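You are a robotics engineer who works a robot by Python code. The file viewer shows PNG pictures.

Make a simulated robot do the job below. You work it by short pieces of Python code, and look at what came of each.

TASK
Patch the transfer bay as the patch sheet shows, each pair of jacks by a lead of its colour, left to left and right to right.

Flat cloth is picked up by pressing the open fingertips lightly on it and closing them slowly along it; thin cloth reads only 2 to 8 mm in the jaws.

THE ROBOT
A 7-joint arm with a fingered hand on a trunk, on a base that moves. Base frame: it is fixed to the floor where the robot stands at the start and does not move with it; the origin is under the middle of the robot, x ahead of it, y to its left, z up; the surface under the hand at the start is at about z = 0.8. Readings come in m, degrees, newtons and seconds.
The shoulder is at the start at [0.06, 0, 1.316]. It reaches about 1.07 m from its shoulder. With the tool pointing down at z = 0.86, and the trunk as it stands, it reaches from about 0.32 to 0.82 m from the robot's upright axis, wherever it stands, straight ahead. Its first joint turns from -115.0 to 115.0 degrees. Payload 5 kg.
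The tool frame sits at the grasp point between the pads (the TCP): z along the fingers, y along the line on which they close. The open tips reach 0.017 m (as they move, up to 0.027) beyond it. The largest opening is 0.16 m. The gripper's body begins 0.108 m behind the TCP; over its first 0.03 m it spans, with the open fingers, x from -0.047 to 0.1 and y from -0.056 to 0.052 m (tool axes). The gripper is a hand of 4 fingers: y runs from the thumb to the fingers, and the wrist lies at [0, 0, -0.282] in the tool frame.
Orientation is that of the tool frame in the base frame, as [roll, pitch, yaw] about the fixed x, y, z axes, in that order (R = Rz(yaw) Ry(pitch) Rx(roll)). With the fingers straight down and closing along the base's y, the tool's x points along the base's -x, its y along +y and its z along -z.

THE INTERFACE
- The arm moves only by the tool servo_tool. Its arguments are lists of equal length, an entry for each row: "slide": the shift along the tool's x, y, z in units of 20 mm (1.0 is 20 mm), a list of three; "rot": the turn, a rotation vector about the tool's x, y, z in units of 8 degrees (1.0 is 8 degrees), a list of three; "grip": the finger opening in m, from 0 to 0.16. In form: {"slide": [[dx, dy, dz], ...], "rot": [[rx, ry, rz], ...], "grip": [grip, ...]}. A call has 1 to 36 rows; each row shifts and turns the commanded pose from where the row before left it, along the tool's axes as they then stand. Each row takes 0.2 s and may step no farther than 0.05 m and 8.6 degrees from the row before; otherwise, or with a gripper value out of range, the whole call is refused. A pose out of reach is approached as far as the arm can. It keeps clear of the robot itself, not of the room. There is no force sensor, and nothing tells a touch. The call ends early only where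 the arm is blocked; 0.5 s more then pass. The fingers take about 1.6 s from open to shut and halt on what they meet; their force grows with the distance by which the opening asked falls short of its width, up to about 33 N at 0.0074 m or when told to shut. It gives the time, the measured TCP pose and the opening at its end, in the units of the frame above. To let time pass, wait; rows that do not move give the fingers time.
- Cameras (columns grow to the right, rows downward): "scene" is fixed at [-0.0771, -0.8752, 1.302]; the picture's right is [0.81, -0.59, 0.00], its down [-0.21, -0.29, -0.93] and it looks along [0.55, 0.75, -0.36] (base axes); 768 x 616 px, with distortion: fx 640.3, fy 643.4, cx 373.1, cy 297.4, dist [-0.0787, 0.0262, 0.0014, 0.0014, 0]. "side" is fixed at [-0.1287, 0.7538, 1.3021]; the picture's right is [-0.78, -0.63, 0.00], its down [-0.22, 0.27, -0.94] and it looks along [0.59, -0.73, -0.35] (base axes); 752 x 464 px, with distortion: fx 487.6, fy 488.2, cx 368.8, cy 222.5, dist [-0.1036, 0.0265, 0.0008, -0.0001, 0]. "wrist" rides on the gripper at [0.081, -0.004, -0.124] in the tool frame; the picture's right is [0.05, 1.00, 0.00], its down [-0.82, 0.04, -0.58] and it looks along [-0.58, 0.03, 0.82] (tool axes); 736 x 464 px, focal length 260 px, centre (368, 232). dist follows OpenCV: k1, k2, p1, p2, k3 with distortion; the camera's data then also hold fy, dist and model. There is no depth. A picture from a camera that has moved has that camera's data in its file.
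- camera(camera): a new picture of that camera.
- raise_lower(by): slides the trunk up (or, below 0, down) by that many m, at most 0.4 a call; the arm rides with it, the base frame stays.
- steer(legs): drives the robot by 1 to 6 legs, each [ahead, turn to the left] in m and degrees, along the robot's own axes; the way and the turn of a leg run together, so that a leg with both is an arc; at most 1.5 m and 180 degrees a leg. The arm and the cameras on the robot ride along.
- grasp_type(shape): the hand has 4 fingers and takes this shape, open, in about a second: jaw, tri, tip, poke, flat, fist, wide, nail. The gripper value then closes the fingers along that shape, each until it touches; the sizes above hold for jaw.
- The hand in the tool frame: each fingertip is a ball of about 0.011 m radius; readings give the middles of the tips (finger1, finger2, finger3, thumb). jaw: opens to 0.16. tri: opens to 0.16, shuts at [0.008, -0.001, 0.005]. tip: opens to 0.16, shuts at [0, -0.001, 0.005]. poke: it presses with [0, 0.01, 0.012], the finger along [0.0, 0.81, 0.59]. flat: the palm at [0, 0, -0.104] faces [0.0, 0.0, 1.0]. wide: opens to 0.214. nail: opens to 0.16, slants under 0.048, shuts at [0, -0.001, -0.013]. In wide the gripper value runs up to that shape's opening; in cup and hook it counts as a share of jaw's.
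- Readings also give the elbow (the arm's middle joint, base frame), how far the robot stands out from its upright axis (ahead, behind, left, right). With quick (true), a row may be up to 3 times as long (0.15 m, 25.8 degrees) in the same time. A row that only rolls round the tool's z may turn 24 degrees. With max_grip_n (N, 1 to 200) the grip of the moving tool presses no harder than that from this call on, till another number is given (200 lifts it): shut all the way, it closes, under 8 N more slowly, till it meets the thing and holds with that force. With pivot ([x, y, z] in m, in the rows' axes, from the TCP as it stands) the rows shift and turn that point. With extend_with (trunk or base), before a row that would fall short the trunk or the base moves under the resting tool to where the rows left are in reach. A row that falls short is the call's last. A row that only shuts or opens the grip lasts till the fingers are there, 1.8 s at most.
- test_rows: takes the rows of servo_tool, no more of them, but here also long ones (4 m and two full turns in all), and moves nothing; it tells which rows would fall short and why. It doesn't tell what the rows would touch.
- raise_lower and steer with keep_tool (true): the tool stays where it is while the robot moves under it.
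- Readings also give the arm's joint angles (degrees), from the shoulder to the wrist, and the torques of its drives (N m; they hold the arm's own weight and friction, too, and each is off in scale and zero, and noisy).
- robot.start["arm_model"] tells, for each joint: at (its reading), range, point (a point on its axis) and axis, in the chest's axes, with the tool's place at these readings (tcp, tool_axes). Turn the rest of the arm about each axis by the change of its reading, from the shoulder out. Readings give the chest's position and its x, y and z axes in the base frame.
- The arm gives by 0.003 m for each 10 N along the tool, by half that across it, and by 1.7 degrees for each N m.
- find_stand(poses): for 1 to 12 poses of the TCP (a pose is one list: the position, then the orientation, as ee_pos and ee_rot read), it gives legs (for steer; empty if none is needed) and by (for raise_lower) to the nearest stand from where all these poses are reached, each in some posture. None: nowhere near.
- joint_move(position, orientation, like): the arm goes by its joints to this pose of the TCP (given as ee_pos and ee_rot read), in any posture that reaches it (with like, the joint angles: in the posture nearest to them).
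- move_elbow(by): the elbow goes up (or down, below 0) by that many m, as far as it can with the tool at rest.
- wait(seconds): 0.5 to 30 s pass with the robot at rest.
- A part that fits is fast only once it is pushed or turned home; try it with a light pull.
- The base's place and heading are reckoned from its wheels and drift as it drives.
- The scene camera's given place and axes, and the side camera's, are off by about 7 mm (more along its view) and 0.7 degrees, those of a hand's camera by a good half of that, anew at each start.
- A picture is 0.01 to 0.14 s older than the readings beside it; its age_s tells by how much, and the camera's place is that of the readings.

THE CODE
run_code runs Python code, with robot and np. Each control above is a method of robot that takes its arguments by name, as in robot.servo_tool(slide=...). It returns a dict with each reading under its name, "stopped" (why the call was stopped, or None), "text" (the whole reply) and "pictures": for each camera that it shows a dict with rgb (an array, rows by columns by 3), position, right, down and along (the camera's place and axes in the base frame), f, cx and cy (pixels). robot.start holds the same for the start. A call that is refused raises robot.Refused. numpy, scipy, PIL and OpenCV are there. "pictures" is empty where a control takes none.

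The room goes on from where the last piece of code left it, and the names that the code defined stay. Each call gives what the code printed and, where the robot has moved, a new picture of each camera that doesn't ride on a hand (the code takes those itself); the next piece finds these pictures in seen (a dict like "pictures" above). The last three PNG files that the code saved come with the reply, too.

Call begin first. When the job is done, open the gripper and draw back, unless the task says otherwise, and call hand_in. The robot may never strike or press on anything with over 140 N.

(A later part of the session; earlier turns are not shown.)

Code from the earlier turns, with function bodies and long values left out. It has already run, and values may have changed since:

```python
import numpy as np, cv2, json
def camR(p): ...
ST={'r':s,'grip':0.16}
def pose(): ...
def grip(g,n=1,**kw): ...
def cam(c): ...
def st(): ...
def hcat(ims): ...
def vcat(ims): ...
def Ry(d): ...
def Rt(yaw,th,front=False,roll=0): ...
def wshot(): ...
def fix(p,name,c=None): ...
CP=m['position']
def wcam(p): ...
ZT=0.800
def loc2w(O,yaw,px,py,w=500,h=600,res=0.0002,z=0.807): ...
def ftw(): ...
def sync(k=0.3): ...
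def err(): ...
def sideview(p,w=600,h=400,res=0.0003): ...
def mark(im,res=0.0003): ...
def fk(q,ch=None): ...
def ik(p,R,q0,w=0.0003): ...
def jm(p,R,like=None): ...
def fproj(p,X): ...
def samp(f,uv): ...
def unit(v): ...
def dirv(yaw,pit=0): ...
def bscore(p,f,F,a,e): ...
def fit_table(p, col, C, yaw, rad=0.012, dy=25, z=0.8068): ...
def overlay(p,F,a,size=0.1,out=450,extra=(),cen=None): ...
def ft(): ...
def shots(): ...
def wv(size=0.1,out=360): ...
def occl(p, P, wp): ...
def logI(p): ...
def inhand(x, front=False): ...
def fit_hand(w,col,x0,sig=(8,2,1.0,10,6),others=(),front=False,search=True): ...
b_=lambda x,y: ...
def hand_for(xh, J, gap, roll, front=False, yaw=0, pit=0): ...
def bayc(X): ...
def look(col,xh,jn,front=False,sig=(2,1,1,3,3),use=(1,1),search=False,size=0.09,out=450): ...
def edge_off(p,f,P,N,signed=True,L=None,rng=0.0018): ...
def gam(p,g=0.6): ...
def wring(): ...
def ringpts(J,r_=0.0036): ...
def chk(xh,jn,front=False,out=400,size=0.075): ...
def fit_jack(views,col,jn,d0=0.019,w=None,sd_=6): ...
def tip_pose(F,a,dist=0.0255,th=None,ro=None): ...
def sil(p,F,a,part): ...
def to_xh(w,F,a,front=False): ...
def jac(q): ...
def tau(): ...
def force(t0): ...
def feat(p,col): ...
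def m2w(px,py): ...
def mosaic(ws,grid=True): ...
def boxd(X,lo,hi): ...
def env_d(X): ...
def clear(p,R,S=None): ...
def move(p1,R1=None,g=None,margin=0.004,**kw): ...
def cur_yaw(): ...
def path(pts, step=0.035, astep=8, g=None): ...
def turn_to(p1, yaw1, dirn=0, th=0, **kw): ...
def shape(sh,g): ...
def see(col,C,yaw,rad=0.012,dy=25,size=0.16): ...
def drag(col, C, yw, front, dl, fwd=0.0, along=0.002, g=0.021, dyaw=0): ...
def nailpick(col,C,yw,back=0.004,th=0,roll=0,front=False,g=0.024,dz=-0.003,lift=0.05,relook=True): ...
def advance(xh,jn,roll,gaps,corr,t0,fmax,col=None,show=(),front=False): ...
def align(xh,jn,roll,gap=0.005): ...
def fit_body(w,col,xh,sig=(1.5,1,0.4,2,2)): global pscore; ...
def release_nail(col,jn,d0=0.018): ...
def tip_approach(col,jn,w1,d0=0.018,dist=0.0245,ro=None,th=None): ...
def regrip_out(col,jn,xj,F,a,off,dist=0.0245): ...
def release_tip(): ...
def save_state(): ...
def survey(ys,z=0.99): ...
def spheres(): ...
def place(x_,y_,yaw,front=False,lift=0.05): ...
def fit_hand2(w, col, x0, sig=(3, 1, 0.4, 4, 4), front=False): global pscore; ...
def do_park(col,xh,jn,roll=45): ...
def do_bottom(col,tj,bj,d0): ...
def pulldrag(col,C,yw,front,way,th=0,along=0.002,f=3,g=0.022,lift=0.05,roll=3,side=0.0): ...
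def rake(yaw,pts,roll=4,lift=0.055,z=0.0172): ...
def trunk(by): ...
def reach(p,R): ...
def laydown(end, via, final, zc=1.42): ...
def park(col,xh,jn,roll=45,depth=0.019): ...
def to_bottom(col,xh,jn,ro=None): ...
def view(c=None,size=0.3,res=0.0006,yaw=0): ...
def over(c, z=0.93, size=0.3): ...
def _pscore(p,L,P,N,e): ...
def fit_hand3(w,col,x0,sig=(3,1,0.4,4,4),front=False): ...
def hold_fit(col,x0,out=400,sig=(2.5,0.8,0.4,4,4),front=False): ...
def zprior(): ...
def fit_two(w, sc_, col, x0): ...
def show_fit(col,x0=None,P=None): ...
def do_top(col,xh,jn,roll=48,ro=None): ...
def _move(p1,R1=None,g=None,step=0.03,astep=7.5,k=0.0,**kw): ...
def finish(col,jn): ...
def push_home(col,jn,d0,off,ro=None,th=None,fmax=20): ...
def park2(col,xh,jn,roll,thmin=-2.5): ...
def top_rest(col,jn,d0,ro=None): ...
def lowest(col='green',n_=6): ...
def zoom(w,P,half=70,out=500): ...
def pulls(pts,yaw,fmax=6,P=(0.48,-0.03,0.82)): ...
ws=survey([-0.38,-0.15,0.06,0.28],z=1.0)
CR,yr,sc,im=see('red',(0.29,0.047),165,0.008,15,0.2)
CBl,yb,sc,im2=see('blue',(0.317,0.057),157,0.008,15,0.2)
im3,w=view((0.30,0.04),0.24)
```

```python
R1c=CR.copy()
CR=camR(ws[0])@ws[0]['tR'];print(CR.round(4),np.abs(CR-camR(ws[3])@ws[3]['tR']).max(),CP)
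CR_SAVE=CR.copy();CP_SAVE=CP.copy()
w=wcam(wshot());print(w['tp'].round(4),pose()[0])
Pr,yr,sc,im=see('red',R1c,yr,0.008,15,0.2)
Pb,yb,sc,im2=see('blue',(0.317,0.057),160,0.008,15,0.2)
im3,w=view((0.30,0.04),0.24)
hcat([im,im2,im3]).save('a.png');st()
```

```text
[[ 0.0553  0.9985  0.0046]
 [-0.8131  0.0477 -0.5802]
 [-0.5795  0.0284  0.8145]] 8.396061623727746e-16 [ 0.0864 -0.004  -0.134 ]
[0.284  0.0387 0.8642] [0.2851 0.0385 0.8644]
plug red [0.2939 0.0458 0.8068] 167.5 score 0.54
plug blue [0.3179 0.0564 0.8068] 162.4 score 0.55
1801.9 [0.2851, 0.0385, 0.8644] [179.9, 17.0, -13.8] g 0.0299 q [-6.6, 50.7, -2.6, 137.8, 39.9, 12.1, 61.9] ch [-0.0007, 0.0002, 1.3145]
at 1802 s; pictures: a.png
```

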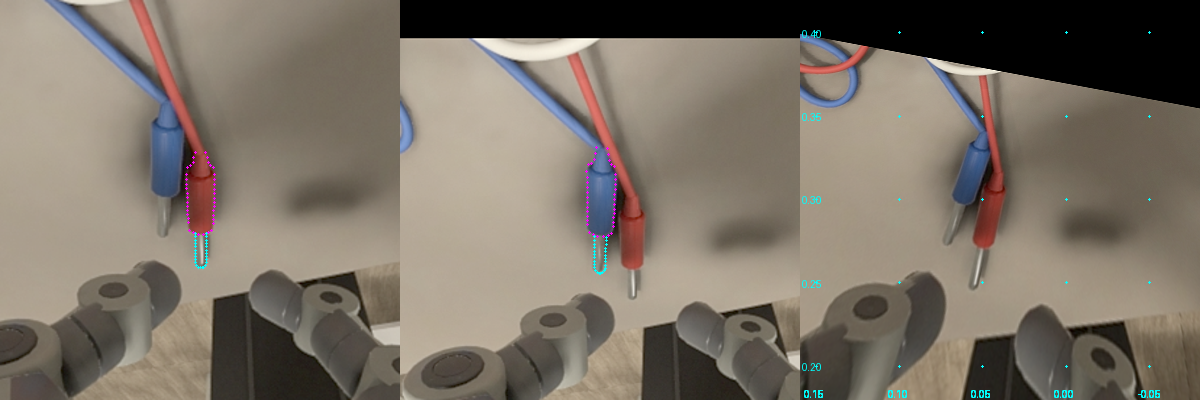

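```python
def push(yaw,th,pts,z=0.0140,roll=0,lift=0.045,ball=1):
    Rr=Rt(yaw,th,False,roll);FB=np.array(ST['r']['fingertips'][ball]);T=np.array([pts[0][0],pts[0][1],ZT+z])
    move(T-Rr@FB+[0,0,0.025],Rr,k=0.3,step=0.015);t0=tau();move(T-Rr@FB,step=0.006,margin=0);print('down',err()[0].round(1),force(t0).round(1),ftw()[:,2].round(4))
    for x_,y_ in pts[1:]:
        T0=T;T=np.array([x_,y_,ZT+z]);move(T-Rr@FB,step=0.007,margin=0)
    T=T-unit(T-T0)*0.004;move(T-Rr@FB);move(T-Rr@FB+[0,0,lift],step=0.015)
grip(0.003);ft()
piv=Pr-dirv(yr)*0.023
pts=[tuple((piv+dirv(a_)*r_)[:2]) for a_,r_ in [(yr-13,0.065),(yr+5,0.057),(yr+25,0.054),(yr+45,0.054)]];print(np.round(pts,3))
push(172,17,pts,z=0.0145)
move([0.295,0.02,0.862],Rt(205,17),g=0.024)
Pr,yr,sc,im=see('red',piv+dirv(225)*0.023,225,0.012,30,0.2)
im3,w=view((0.30,0.04),0.24)
hcat([im,im3]).save('a.png');st()
```

```text
t 1803.6 w 0.0 [0.  8.1 6.8] [  0.3 -12.2   5.3] idle [ 29.3 125.2 -14.9] [-30.  124.3 -15.3]
[[0.258 0.069]
 [0.26  0.048]
 [0.264 0.029]
 [0.271 0.012]]
down [-1.  -1.1 -0.6] [-0.7  1.1 -1.6] [0.8084 0.8147 0.8262 0.8164]
plug red [0.2995 0.016  0.8068] 205.0 score 0.57
1812.5 [0.2948, 0.0193, 0.8623] [180.0, 16.7, 25.2] g 0.0239 q [-20.4, 51.7, -9.7, 136.6, 23.5, 11.0, 48.8] ch [-0.0005, -0.0, 1.3145]
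at 1812 s; pictures: scene, side, a.png
```

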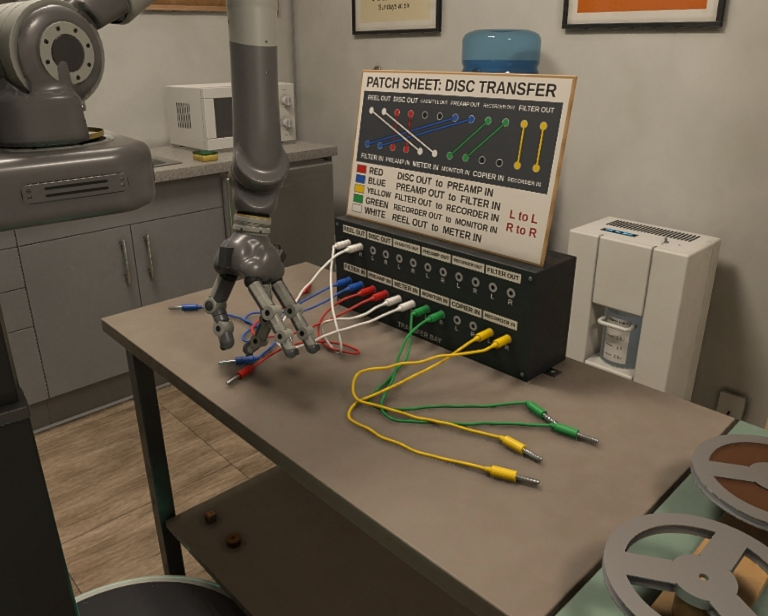

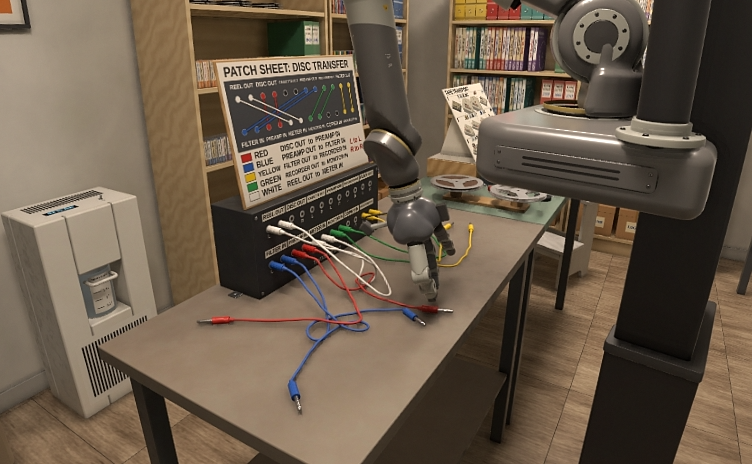

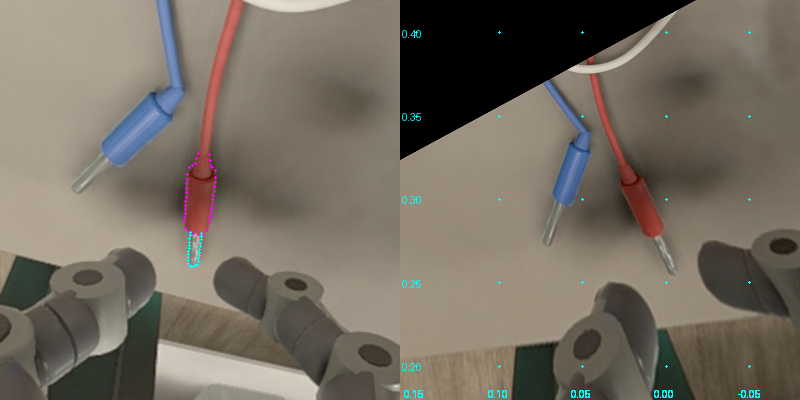

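```python
grip(0.022)
Pr,yr,sc,im=pulldrag('red',Pr,yr,False,[(0.31,-0.012,203),(0.327,-0.035,198),(0.338,-0.05,195)],along=0.001,th=12,roll=5,lift=0.045)
im3,w=view((0.34,-0.04),0.3)
hcat([im,im3]).save('a.png');st()
```

```text
down [-0.2 -0.  -0.3] [0.2 0.8 1.2]
w 0.0039 [-0.3 -0.3 -0.5]
w 0.0038 [-0.4 -1.5 -0.3] [-0.7  1.  -3.3]
w 0.0038 [-0.6 -0.9  0.7] [-1.   0.3 -3.7]
w 0.0038 [ 0.6 -1.5  0.2] [-1.3  0.3 -5.5]
plug red [ 0.3398 -0.046   0.8068] 223.1 score 0.58
1822.0 [0.339, -0.0497, 0.8669] [174.7, 11.6, 14.0] g 0.023 q [-11.8, 50.5, -13.2, 135.2, 24.7, 7.0, 49.5] ch [-0.0006, -0.0001, 1.3145]
at 1822 s; pictures: scene, side, a.png
```

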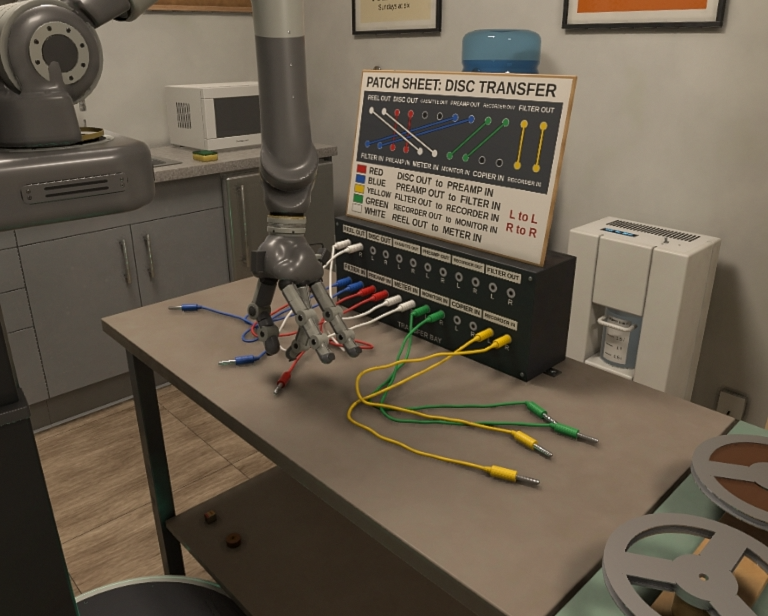

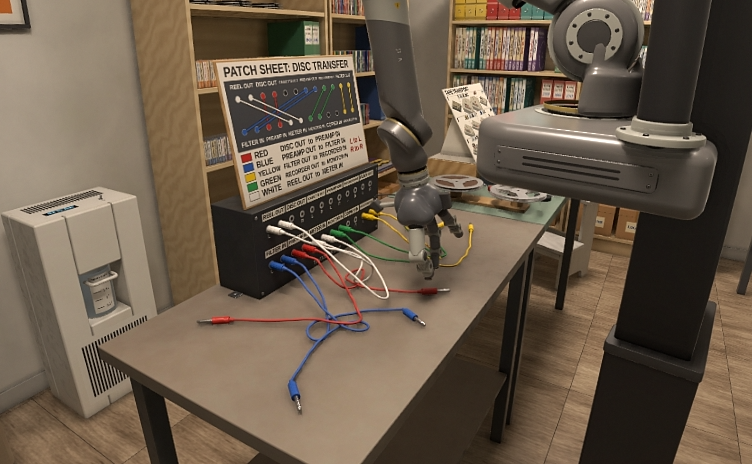

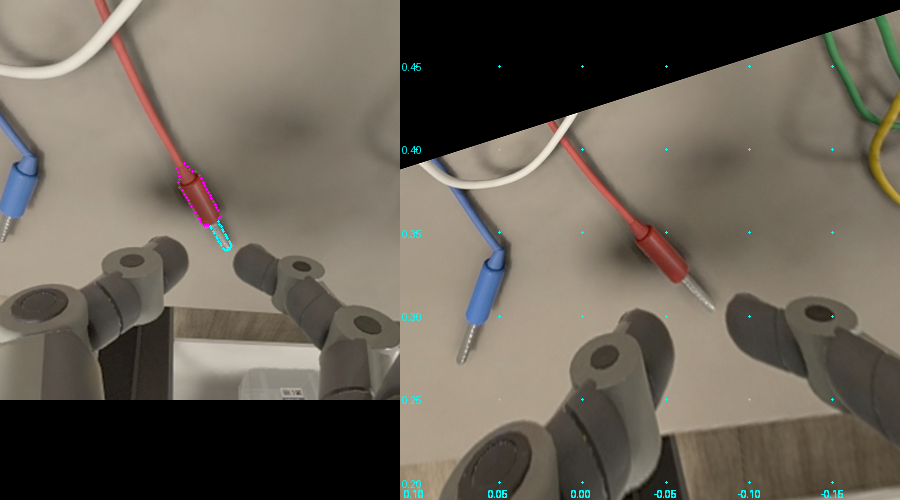

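```python
move([0.34,-0.05,0.895],Rt(215,12)); shape('nail',0.024)
xh,ims=nailpick('red',Pr,yr,th=6,roll=0.8,lift=0.04)
hcat(ims).save('a.png');st()
```

```text
plug red [ 0.3402 -0.0474  0.8068] 222.8 score 0.59
down z 0.799 [-0.3 -0.4  2. ] [-0.3 -0.5  3.5] [0.8126 0.8117 0.8191 0.813 ]
shut 0.0129
lift 0.0084
t 1833.7 w 0.0064 [  0.   12.9 -11.3] [ -0.3 -16.6 -13.8] idle [30.1 95.2  4.5] [-30.5  94.8   3.8]
in hand [20.8 -1.9 -7.3  5.5 -0.3] 33.0 w 0.0064
1833.7 [0.3443, -0.0456, 0.841] [179.0, 6.0, 42.7] g 0.0064 q [-0.6, 53.3, -4.4, 137.0, 13.8, -7.8, 35.3] ch [-0.0003, -0.0, 1.3145]
at 1834 s; pictures: scene, side, a.png
```

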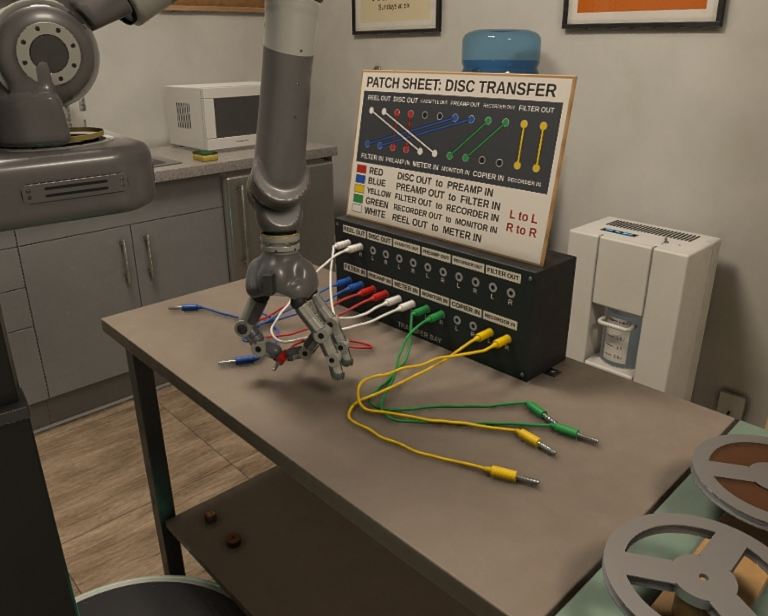

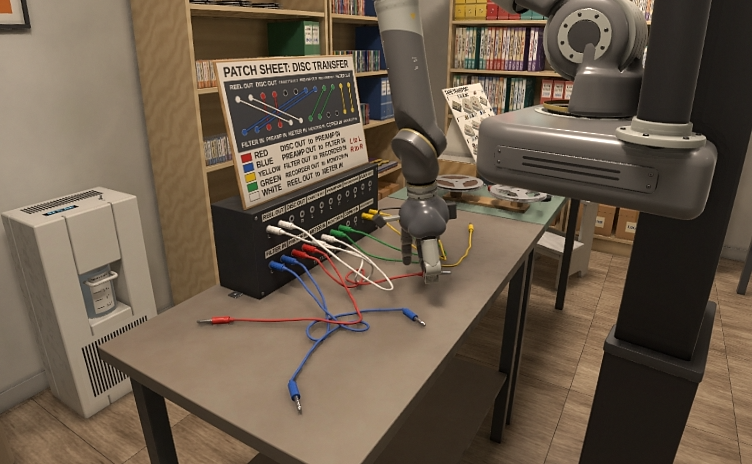

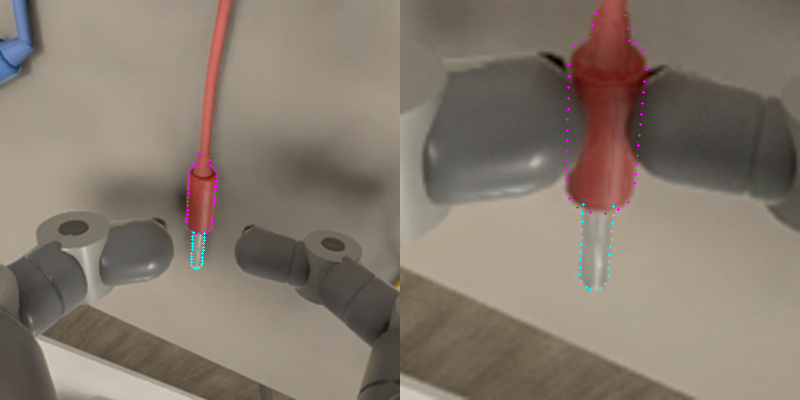

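```python
move([0.38,-0.06,0.89],Rt(235,6),step=0.01);move([0.41,-0.06,0.94],Rt(260,3),step=0.01,astep=6)
turn_to([0.44,-0.04,0.975],-35,1,astep=6);ft()
xh,ims=show_fit('red',xh,[0.45,-0.03,0.98]);move([0.47,0.0,0.985],Rt(7,0),step=0.015)
hcat(ims).save('a.png');st()
```

```text
t 1840.1 w 0.0047 [  0.5  11.7 -10.8] [ -0.3 -16.6 -13.8] idle [30.1 95.2  4.5] [-29.6  94.5   5.5]
wrist [20.1 -1.9 -4.6 -4.6 -1.3] 32 both [21.  -1.8 -3.5 -4.9 -1.3] 53 w 0.0047
1842.8 [0.4698, 0.0002, 0.9844] [-179.7, 0.0, -172.9] g 0.0033 q [25.5, 35.4, 28.4, 128.1, -48.2, 29.5, -68.5] ch [-0.0007, -0.0002, 1.3147]
at 1843 s; pictures: scene, side, a.png
```

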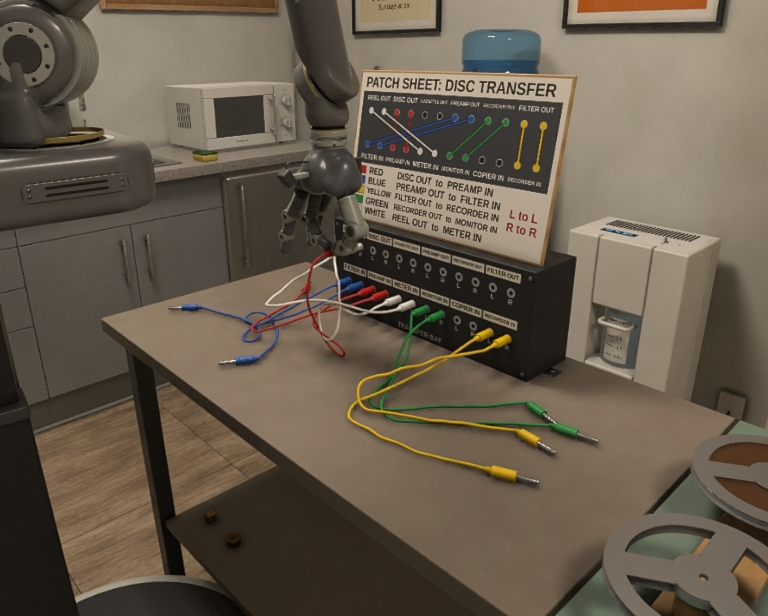

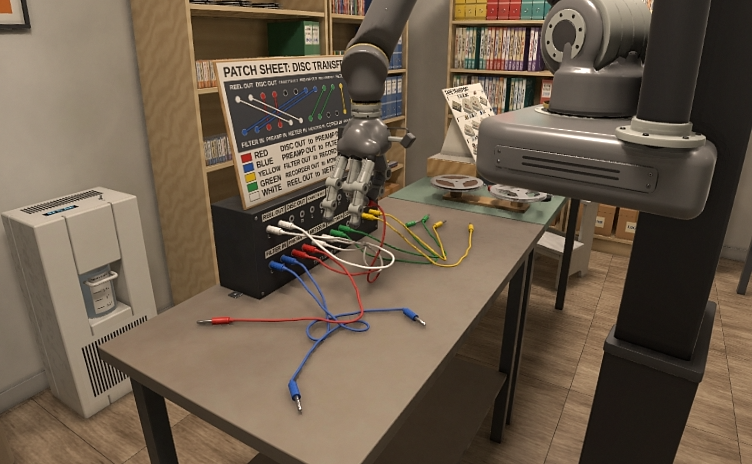

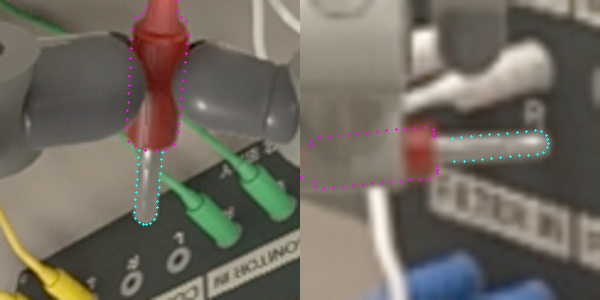

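```python
move([0.50,0.04,0.98],Rt(7,0),step=0.012);ft()
xh,ims=show_fit('red',xh,[0.50,0.04,0.98]);move([0.51,0.05,0.98],Rt(7,0),step=0.015);ft()
x,im=hold_fit('red',xh)
s=fix(cam('scene'),'scene');d=fix(cam('side'),'side');P=(0.49,0.03,0.89)
vcat([hcat(ims+[im.resize((300,300))]),hcat([zoom(s,P,70,450),zoom(d,P,55,450)])]).save('a.png');st()
```

```text
t 1844.3 w 0.0033 [  0.5  11.7 -10.8] [ -0.3 -16.6 -13.8] idle [30.6 93.2  3.6] [-29.8  95.2   3.4]
wrist [21.6 -1.9 -2.5 -3.4 -0.9] 36 both [20.8 -2.  -2.9 -4.9 -1. ] 54 w 0.0032
t 1847.6 w 0.0032 [  0.5  11.7 -10.8] [ -0.3 -16.6 -13.8] idle [30.6 93.2  3.6] [-29.8  95.2   3.4]
in hand [20.6 -2.  -2.9 -4.8 -0.9] 40.5 w 0.0032
1847.6 [0.5103, 0.0508, 0.9802] [179.8, 0.0, -173.1] g 0.0032 q [20.0, 40.0, 30.2, 120.6, -49.0, 34.4, -65.4] ch [-0.0007, -0.0006, 1.3142]
at 1848 s; pictures: scene, side, a.png
```

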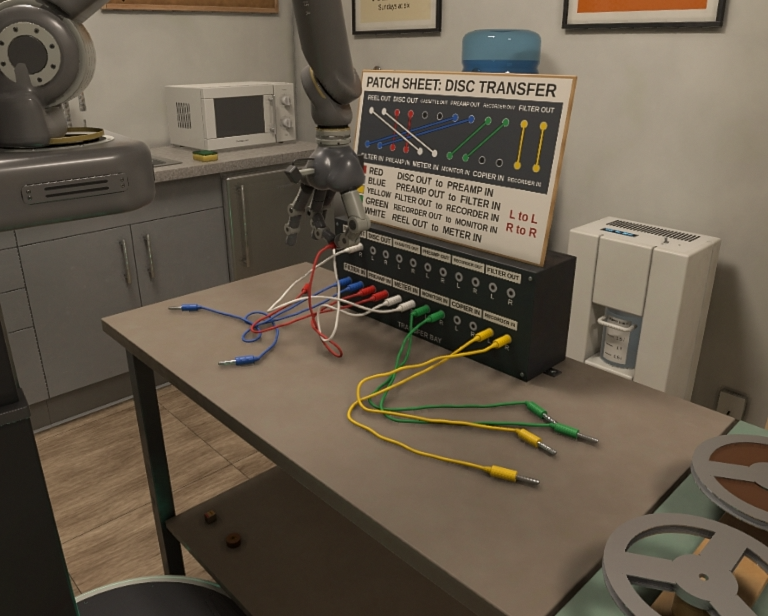

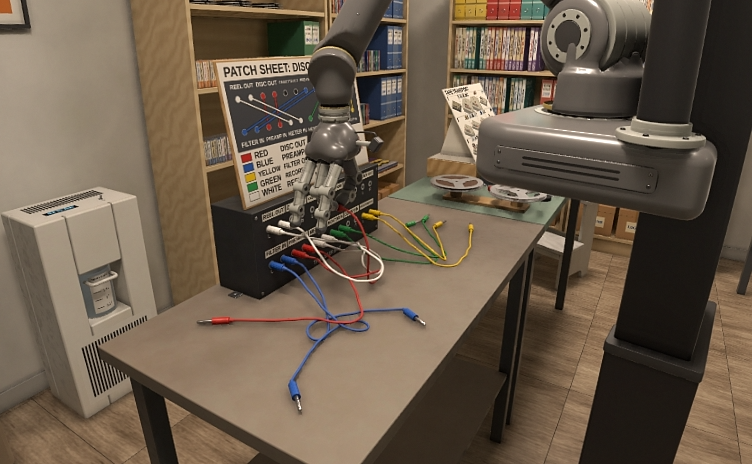

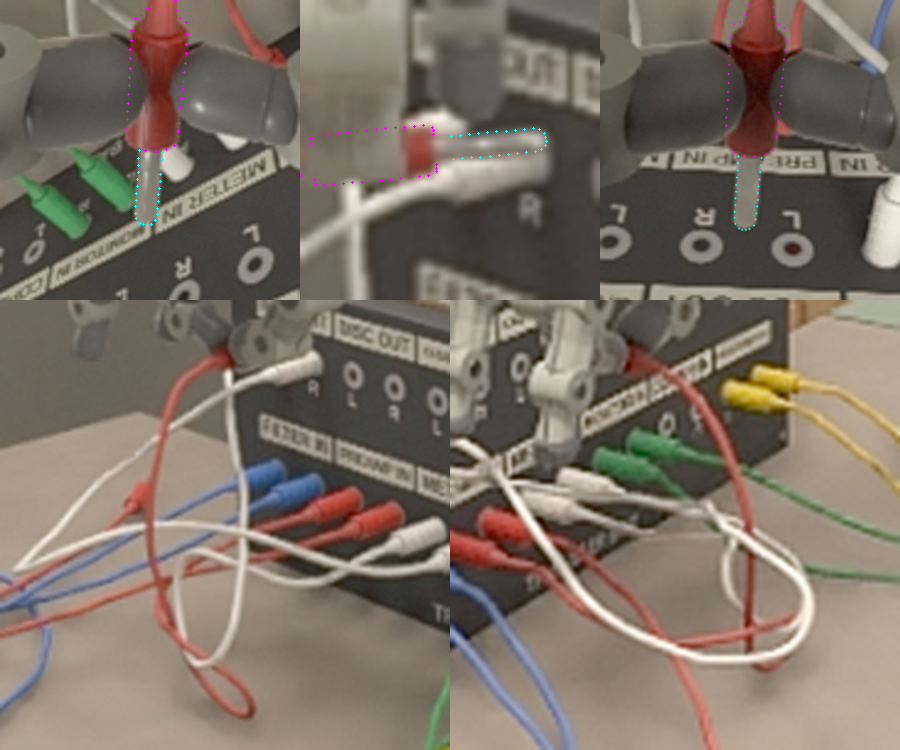

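```python
d0,ims=park2('red',xh,'T3',48);print(d0)
hcat(ims).save('a.png');st()
```

```text
nr 0 tip [-5.6  0.1  0.4] dir [-1.8  1.5] err [-1.3 -0.7 -0. ] w 0.0032 [0.55, -23.86, 12.65, -0.45, 1.24, 0.8, 0.08]
1: tip [ 1.3 -0.3 -0.3] F [-0.  1. -1.] | 4: tip [3.8 0.4 0.2] F [-0.  0.  0.] | 7: tip [ 6.6  0.8 -0.6] F [-0.  0.  0.] | 10: tip [ 9.4 -0.4 -1. ] F [-0.  1. -1.] | 15: tip [13.5  0.2 -0.8] F [-3.  1. -1.] | 20: tip [17.  -0.4 -0.3] F [-5.  1. -1.]
0.01697802640570458
1857.1 [0.5795, 0.0789, 0.944] [131.9, -0.7, -171.4] g 0.0032 q [51.1, 80.3, 54.2, 92.4, -33.3, 57.8, -119.6] ch [-0.0004, -0.0005, 1.3141]
at 1857 s; pictures: scene, side, a.png
```

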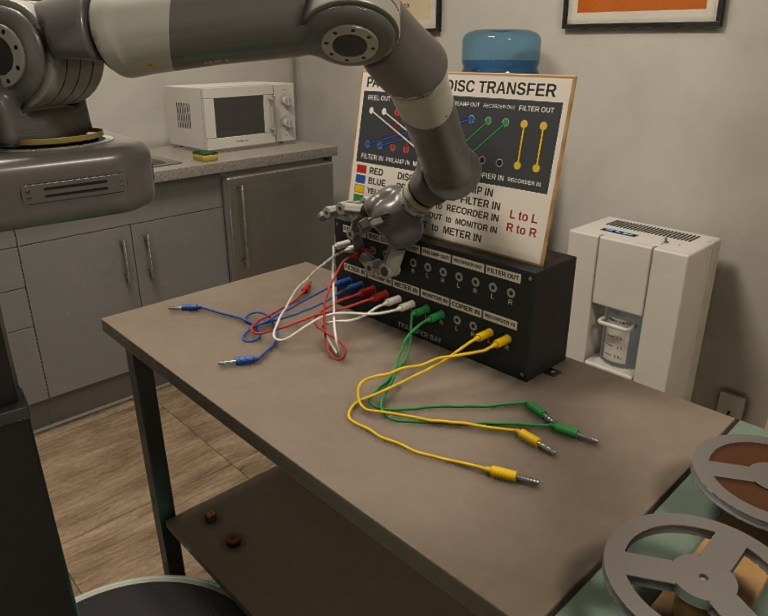

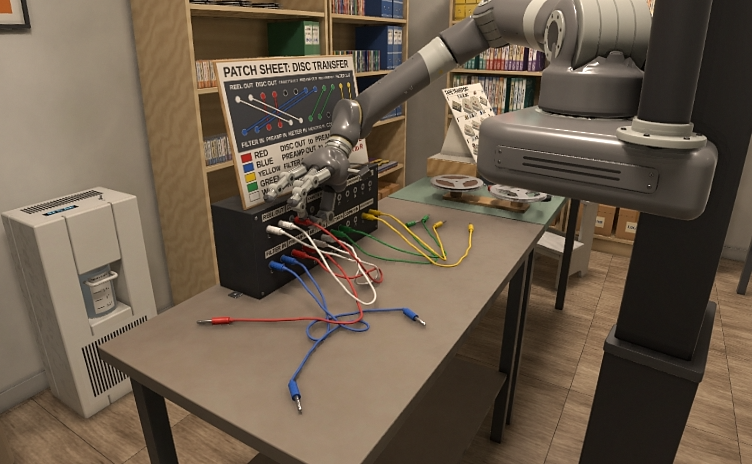

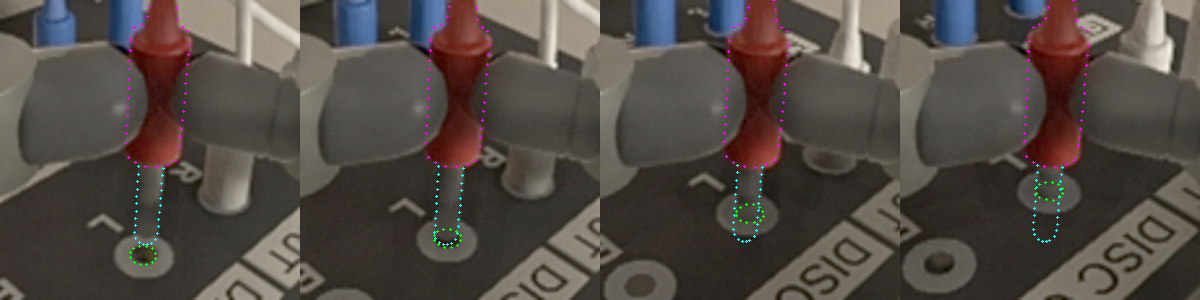

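```python
i2=top_rest('red','T3',d0)
hcat(i2).save('a.png')
```

```text
parked [18.6 -0.4  0.8] 47 off [ 0.1  0.7 -0.8] 6
26: [-51.   -0.2  -0.3] F [-11.  -1.   1.] w 5.5 | 32: [-45.   -0.5   0.1] F [-11.  -1.   1.] w 5.5 | 37: [-40.3  -1.6  -0.1] F [-12.  -1.   1.] w 5.6 | 40: [-39.6  -1.2  -0.3] F [-16.  -1.   0.] w 6.5 | 42: [-39.4  -1.1  -0.2] F [-21.  -2.   2.] w 6.5
HOME? T3 [29.6 -0.1 -1.1] 20
1880.8 [0.5335, 0.0513, 1.0156] [168.9, 25.0, -177.7] g 0.0203 q [30.8, 32.7, 31.5, 136.6, 13.6, -9.8, -110.4] ch [-0.0003, 0.0, 1.3135]
at 1881 s; pictures: scene, side, a.png
```

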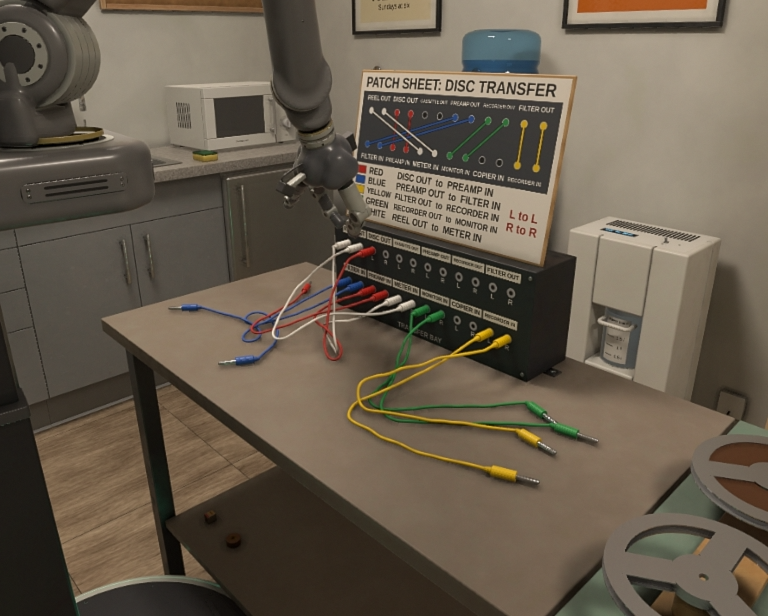

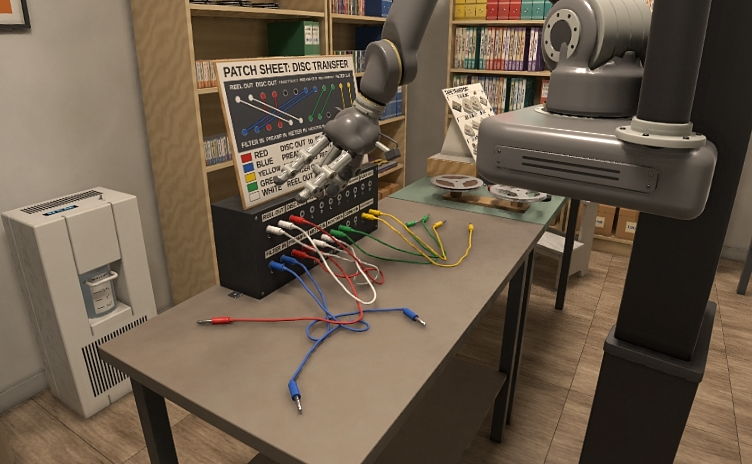

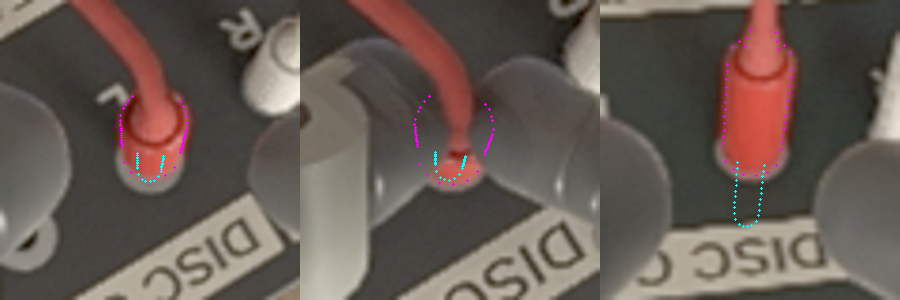

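```python
move([0.48,0.08,1.03],Rt(7,0));move([0.50,0.31,1.0],Rt(30,0));move([0.56,0.31,0.91],Rt(46,0));shape('nail',0.024)
move([0.585,0.295,0.87],Rt(46,4))
Pr,yr,sc,im=see('red',(0.59,0.30),46,0.015,25,0.25)
im.save('a.png');st()
```

```text
plug red [0.5876 0.3018 0.8068] 45.4 score 0.52
1890.4 [0.585, 0.2955, 0.869] [179.9, 3.8, -133.8] g 0.024 q [-25.7, 60.3, 4.2, 90.1, -13.3, 30.4, -111.3] ch [0.0006, 0.0002, 1.3144]
at 1890 s; pictures: scene, side, a.png
```

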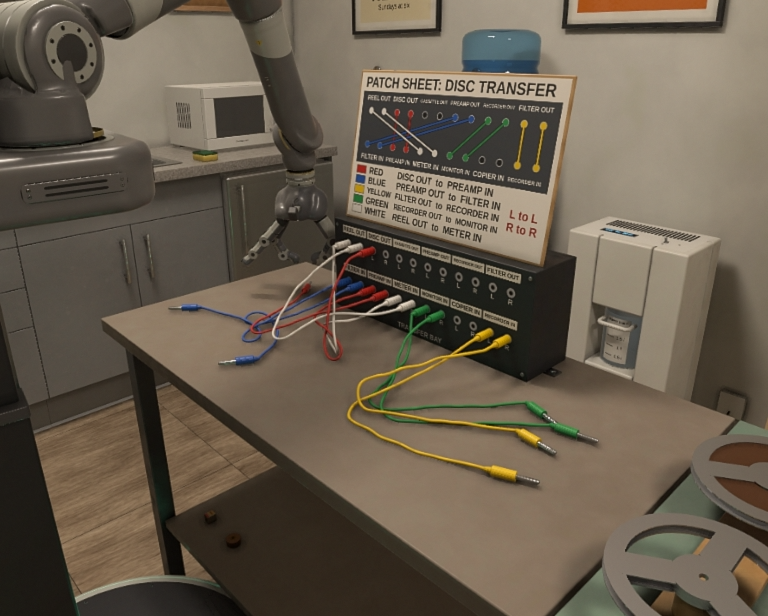

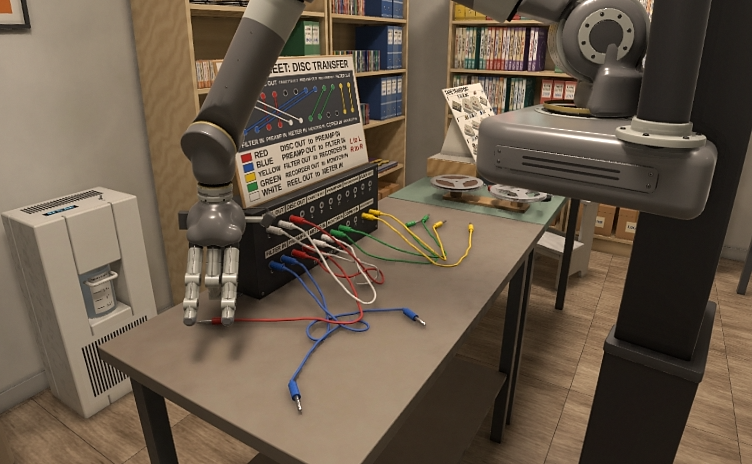

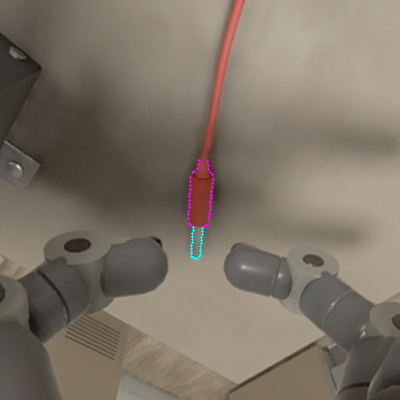

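```python
xh,ims=nailpick('red',Pr,yr,th=5,roll=0.5,lift=0.04)
move([0.53,0.29,0.92],Rt(35,3),step=0.012);move([0.47,0.24,0.985],Rt(15,0),step=0.012);move([0.46,0.10,0.995],Rt(-10,0),step=0.012);ft()
xh,i2=show_fit('red',xh,[0.48,0.01,0.985]);move([0.50,0.01,0.985],Rt(7,0),step=0.015);ft()
hcat(ims+i2).save('a.png');st()
```

```text
plug red [0.5856 0.2997 0.8068] 44.8 score 0.54
down z 0.7982 [-0.9 -0.9  1.2] [-0.4  0.1  3.3] [0.8117 0.8108 0.815  0.812 ]
shut 0.0143
lift 0.0085
t 1896.8 w 0.0061 [ -0.3  12.  -12.2] [  0.2 -17.4 -14. ] idle [ 30.2 102.4   1.8] [-29.7 105.5  -0.2]
in hand [23.8 -2.  -7.3  5.5 -0.3] 38.1 w 0.0061
t 1903.9 w 0.0061 [ -0.3  12.  -12.2] [  0.2 -17.4 -14. ] idle [ 30.2 102.4   1.8] [-29.7 105.5  -0.2]
wrist [24.6 -2.  -7.   4.1 -0.6] 36 both [24.7 -2.  -6.5  3.8 -0.6] 53 w 0.0061
t 1907.2 w 0.0061 [ -0.3  12.  -12.2] [  0.2 -17.4 -14. ] idle [ 30.2 102.4   1.8] [-29.7 105.5  -0.2]
1907.2 [0.5006, 0.0095, 0.9858] [179.8, -0.3, -173.1] g 0.0061 q [-5.0, 34.2, -4.4, 122.7, -0.3, 27.3, -108.5] ch [-0.0006, 0.0006, 1.3141]
at 1907 s; pictures: scene, side, a.png
```

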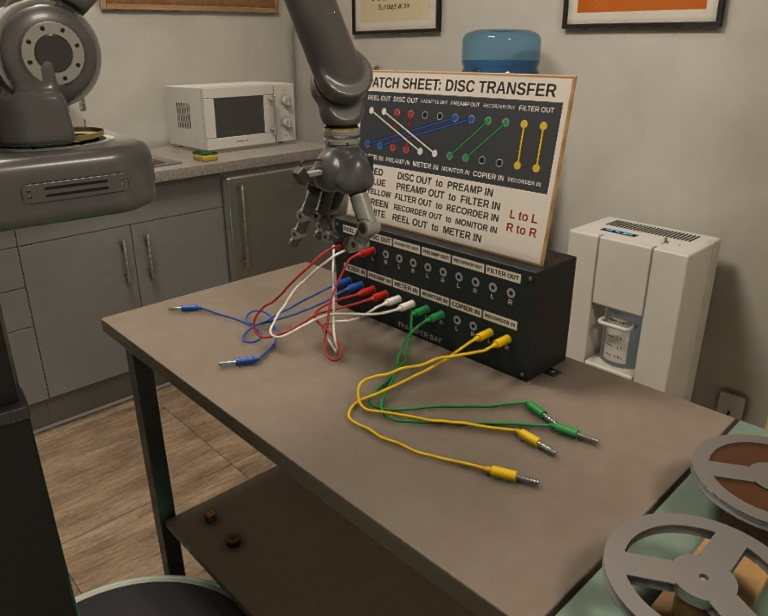

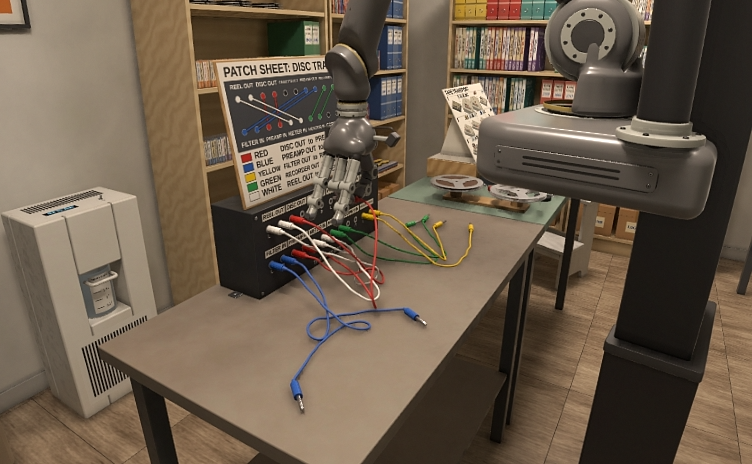

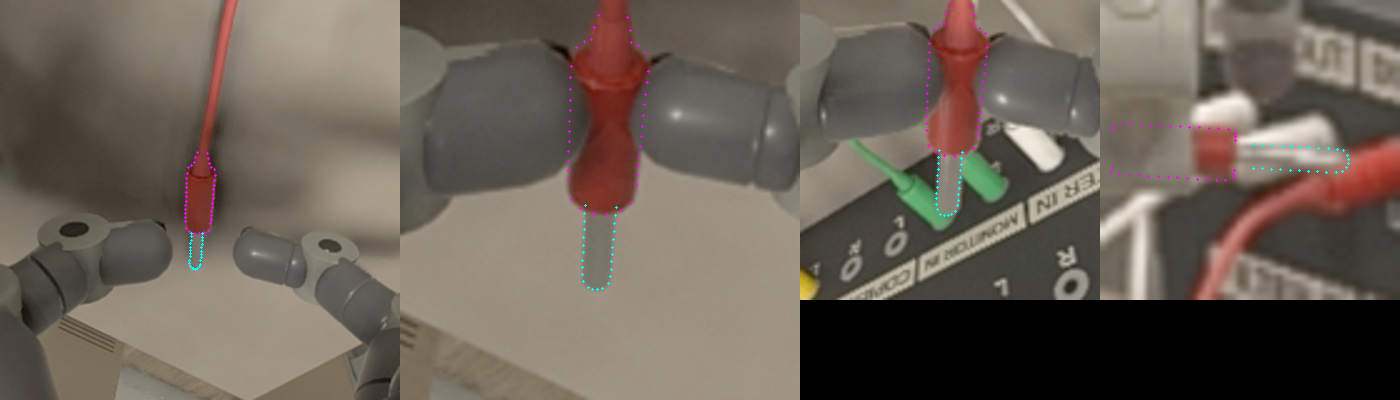

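```python
d0,ims=park2('red',xh,'T4',48);print(d0)
hcat(ims).save('a.png');st()
```

```text
nr 0 tip [-5.5  1.8 -0.9] dir [0.2 0.1] err [-1.1  0.7 -1.7] w 0.0061 [1.0, -25.02, 7.95, -2.35, 0.96, 1.4, 0.05]
1: tip [ 0.6  0.9 -0.8] F [-0.  1. -0.] | 4: tip [ 3.8  0.4 -0.4] F [-0.  1. -0.] | 7: tip [ 6.3 -0.5  0.3] F [ 0.  1. -1.] | 10: tip [ 9.6 -0.1  0. ] F [ 0.  1. -1.] | 15: tip [13.2  1.1  0.2] F [-4.  1. -0.] | 20: tip [18.2  0.1 -0. ] F [-3.  1. -1.]
0.018205457398568506
1916.1 [0.5812, 0.0452, 0.9419] [131.8, 2.8, -175.3] g 0.0061 q [39.4, 65.5, 28.8, 95.1, 9.3, 55.0, -151.9] ch [-0.0008, 0.0002, 1.3132]
at 1916 s; pictures: scene, side, a.png
```

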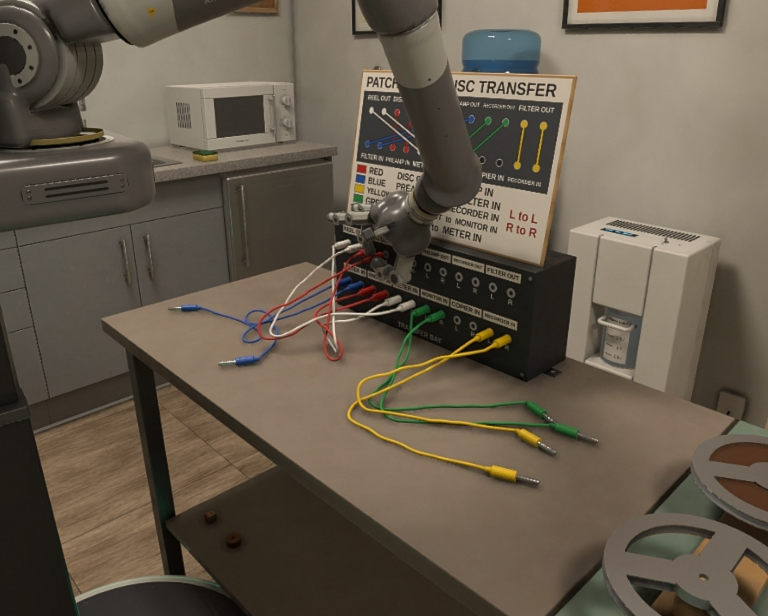

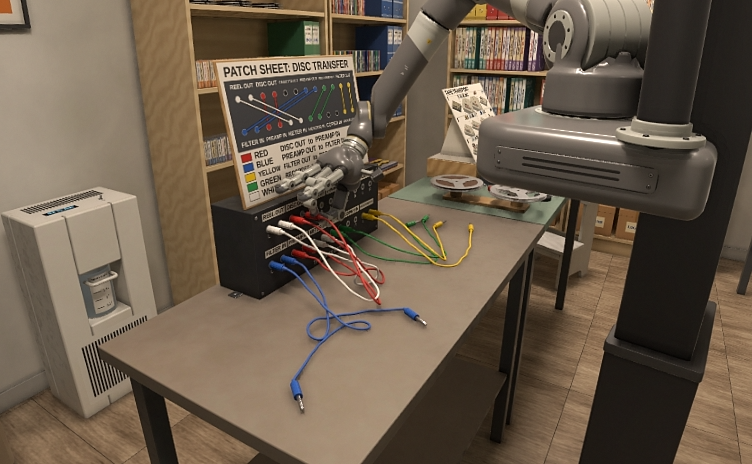

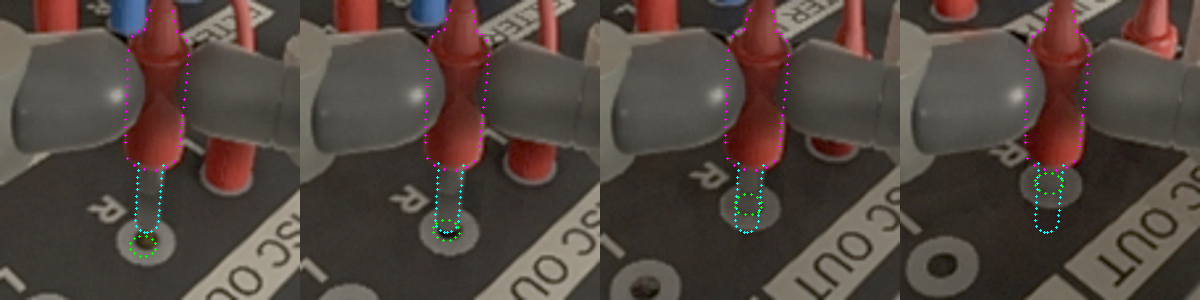

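```python
i2=top_rest('red','T4',d0)
move([0.48,0.06,1.03],Rt(7,0),g=0.16);move([0.44,0.22,1.0],Rt(7,0));w1=wcam(wshot())
move([0.47,0.30,0.97],Rt(7,0));w2=wcam(wshot());d=fix(cam('side'),'side')
P=(0.45,0.17,0.81)
vcat([hcat(i2),hcat([zoom(w1,P,150,520),zoom(w2,P,160,520),zoom(d,P,75,520)])]).save('a.png')
```

```text
parked [17.7 -0.1  0.7] 48 off [-0.2 -0.3 -0.5] 5
26: [-51.7  -1.1   0.1] F [-13.  -0.   0.] w 5.3 | 32: [-44.8  -0.9   0.2] F [-12.  -1.   2.] w 6.2 | 37: [-41.2  -1.2   0.4] F [-12.   1.  -1.] w 6.3 | 40: [-40.8  -1.3   0.5] F [-20.  -2.   1.] w 5.9
HOME? T4 [29.6 -0.5  0.2] 19
1938.9 [0.5357, 0.0151, 1.0154] [169.2, 24.6, -177.7] g 0.02 q [45.0, 36.5, 41.1, 135.5, 46.8, -9.4, -151.7] ch [-0.0009, 0.0019, 1.314]
at 1944 s; pictures: scene, side, a.png
```

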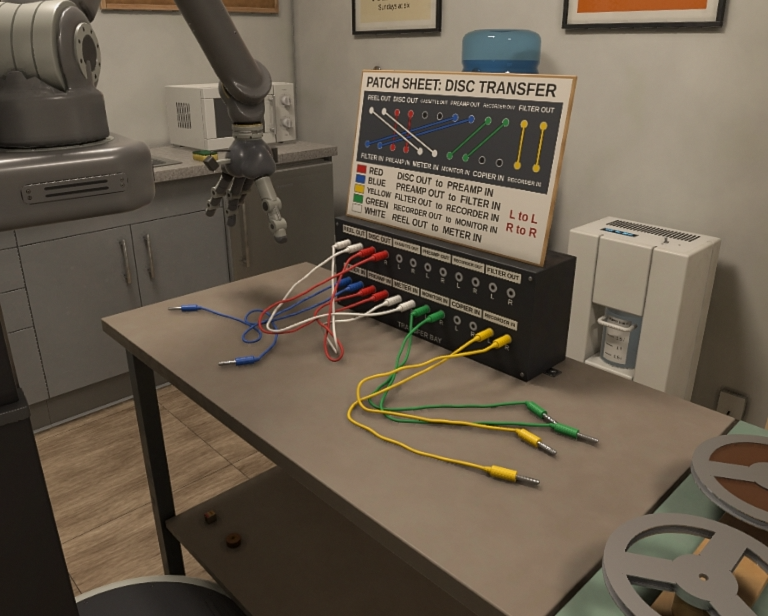

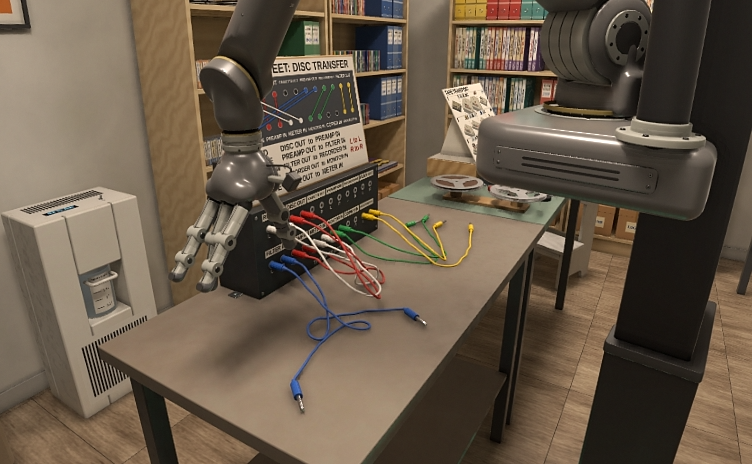

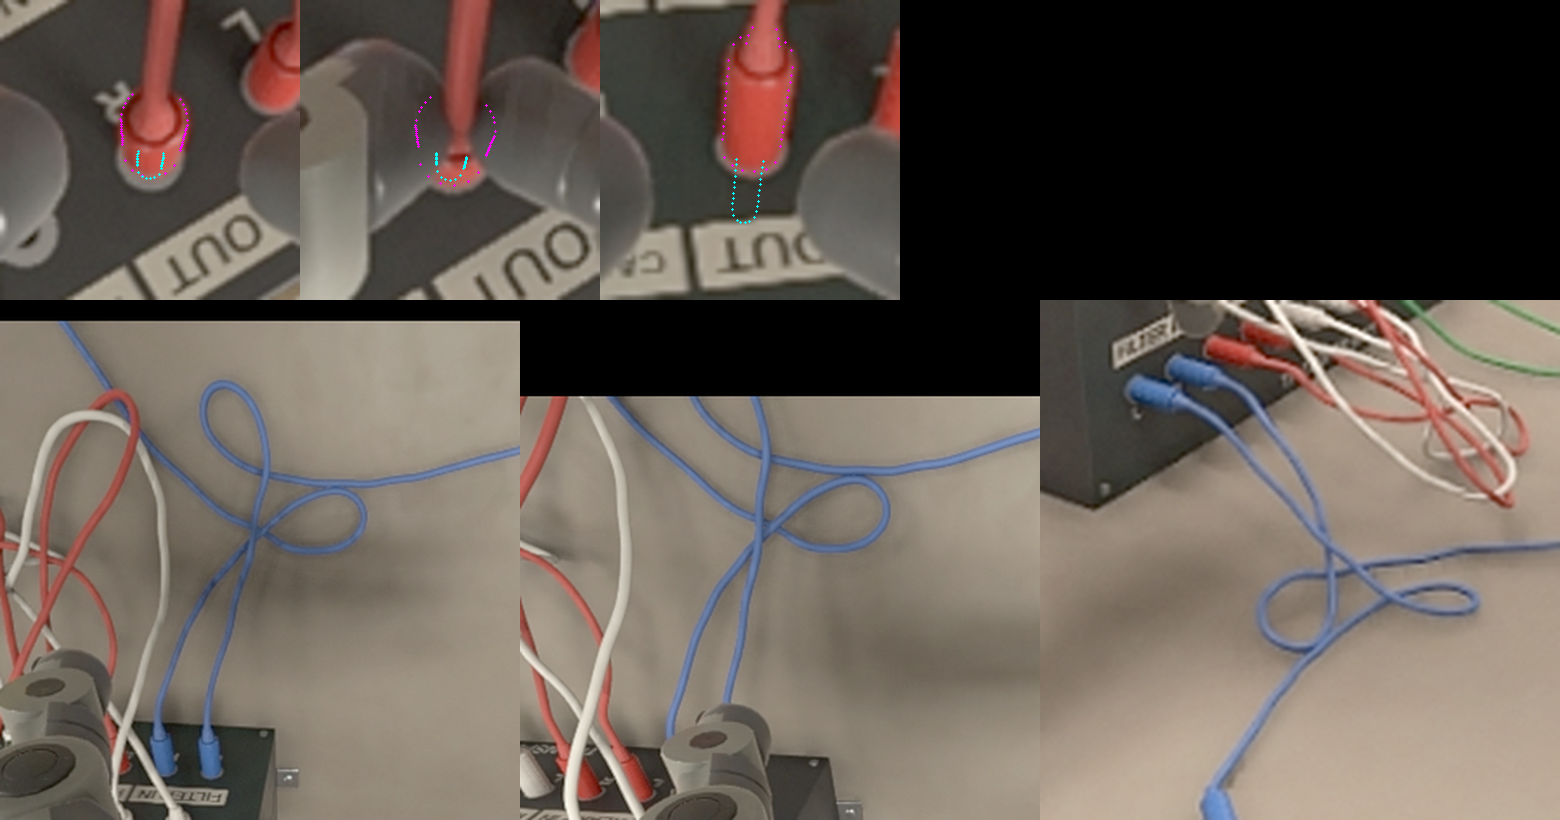

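```python
move([0.40,0.32,0.98],Rt(7,0));turn_to([0.34,0.35,0.93],150,-1,astep=8);shape('nail',0.024)
move([0.33,0.355,0.87],Rt(150,4))
Pb,yb,sc,im=see('blue',(0.33,0.355),150,0.02,30,0.25)
im.save('a.png');st()
```

```text
plug blue [0.3287 0.3484 0.8068] 147.1 score 0.59
1956.3 [0.3295, 0.3539, 0.8709] [-179.8, 4.0, -29.8] g 0.0246 q [-97.1, 72.9, -53.0, 116.7, 74.2, 62.7, 88.3] ch [-0.0007, 0.0012, 1.3133]
at 1956 s; pictures: scene, side, a.png
```

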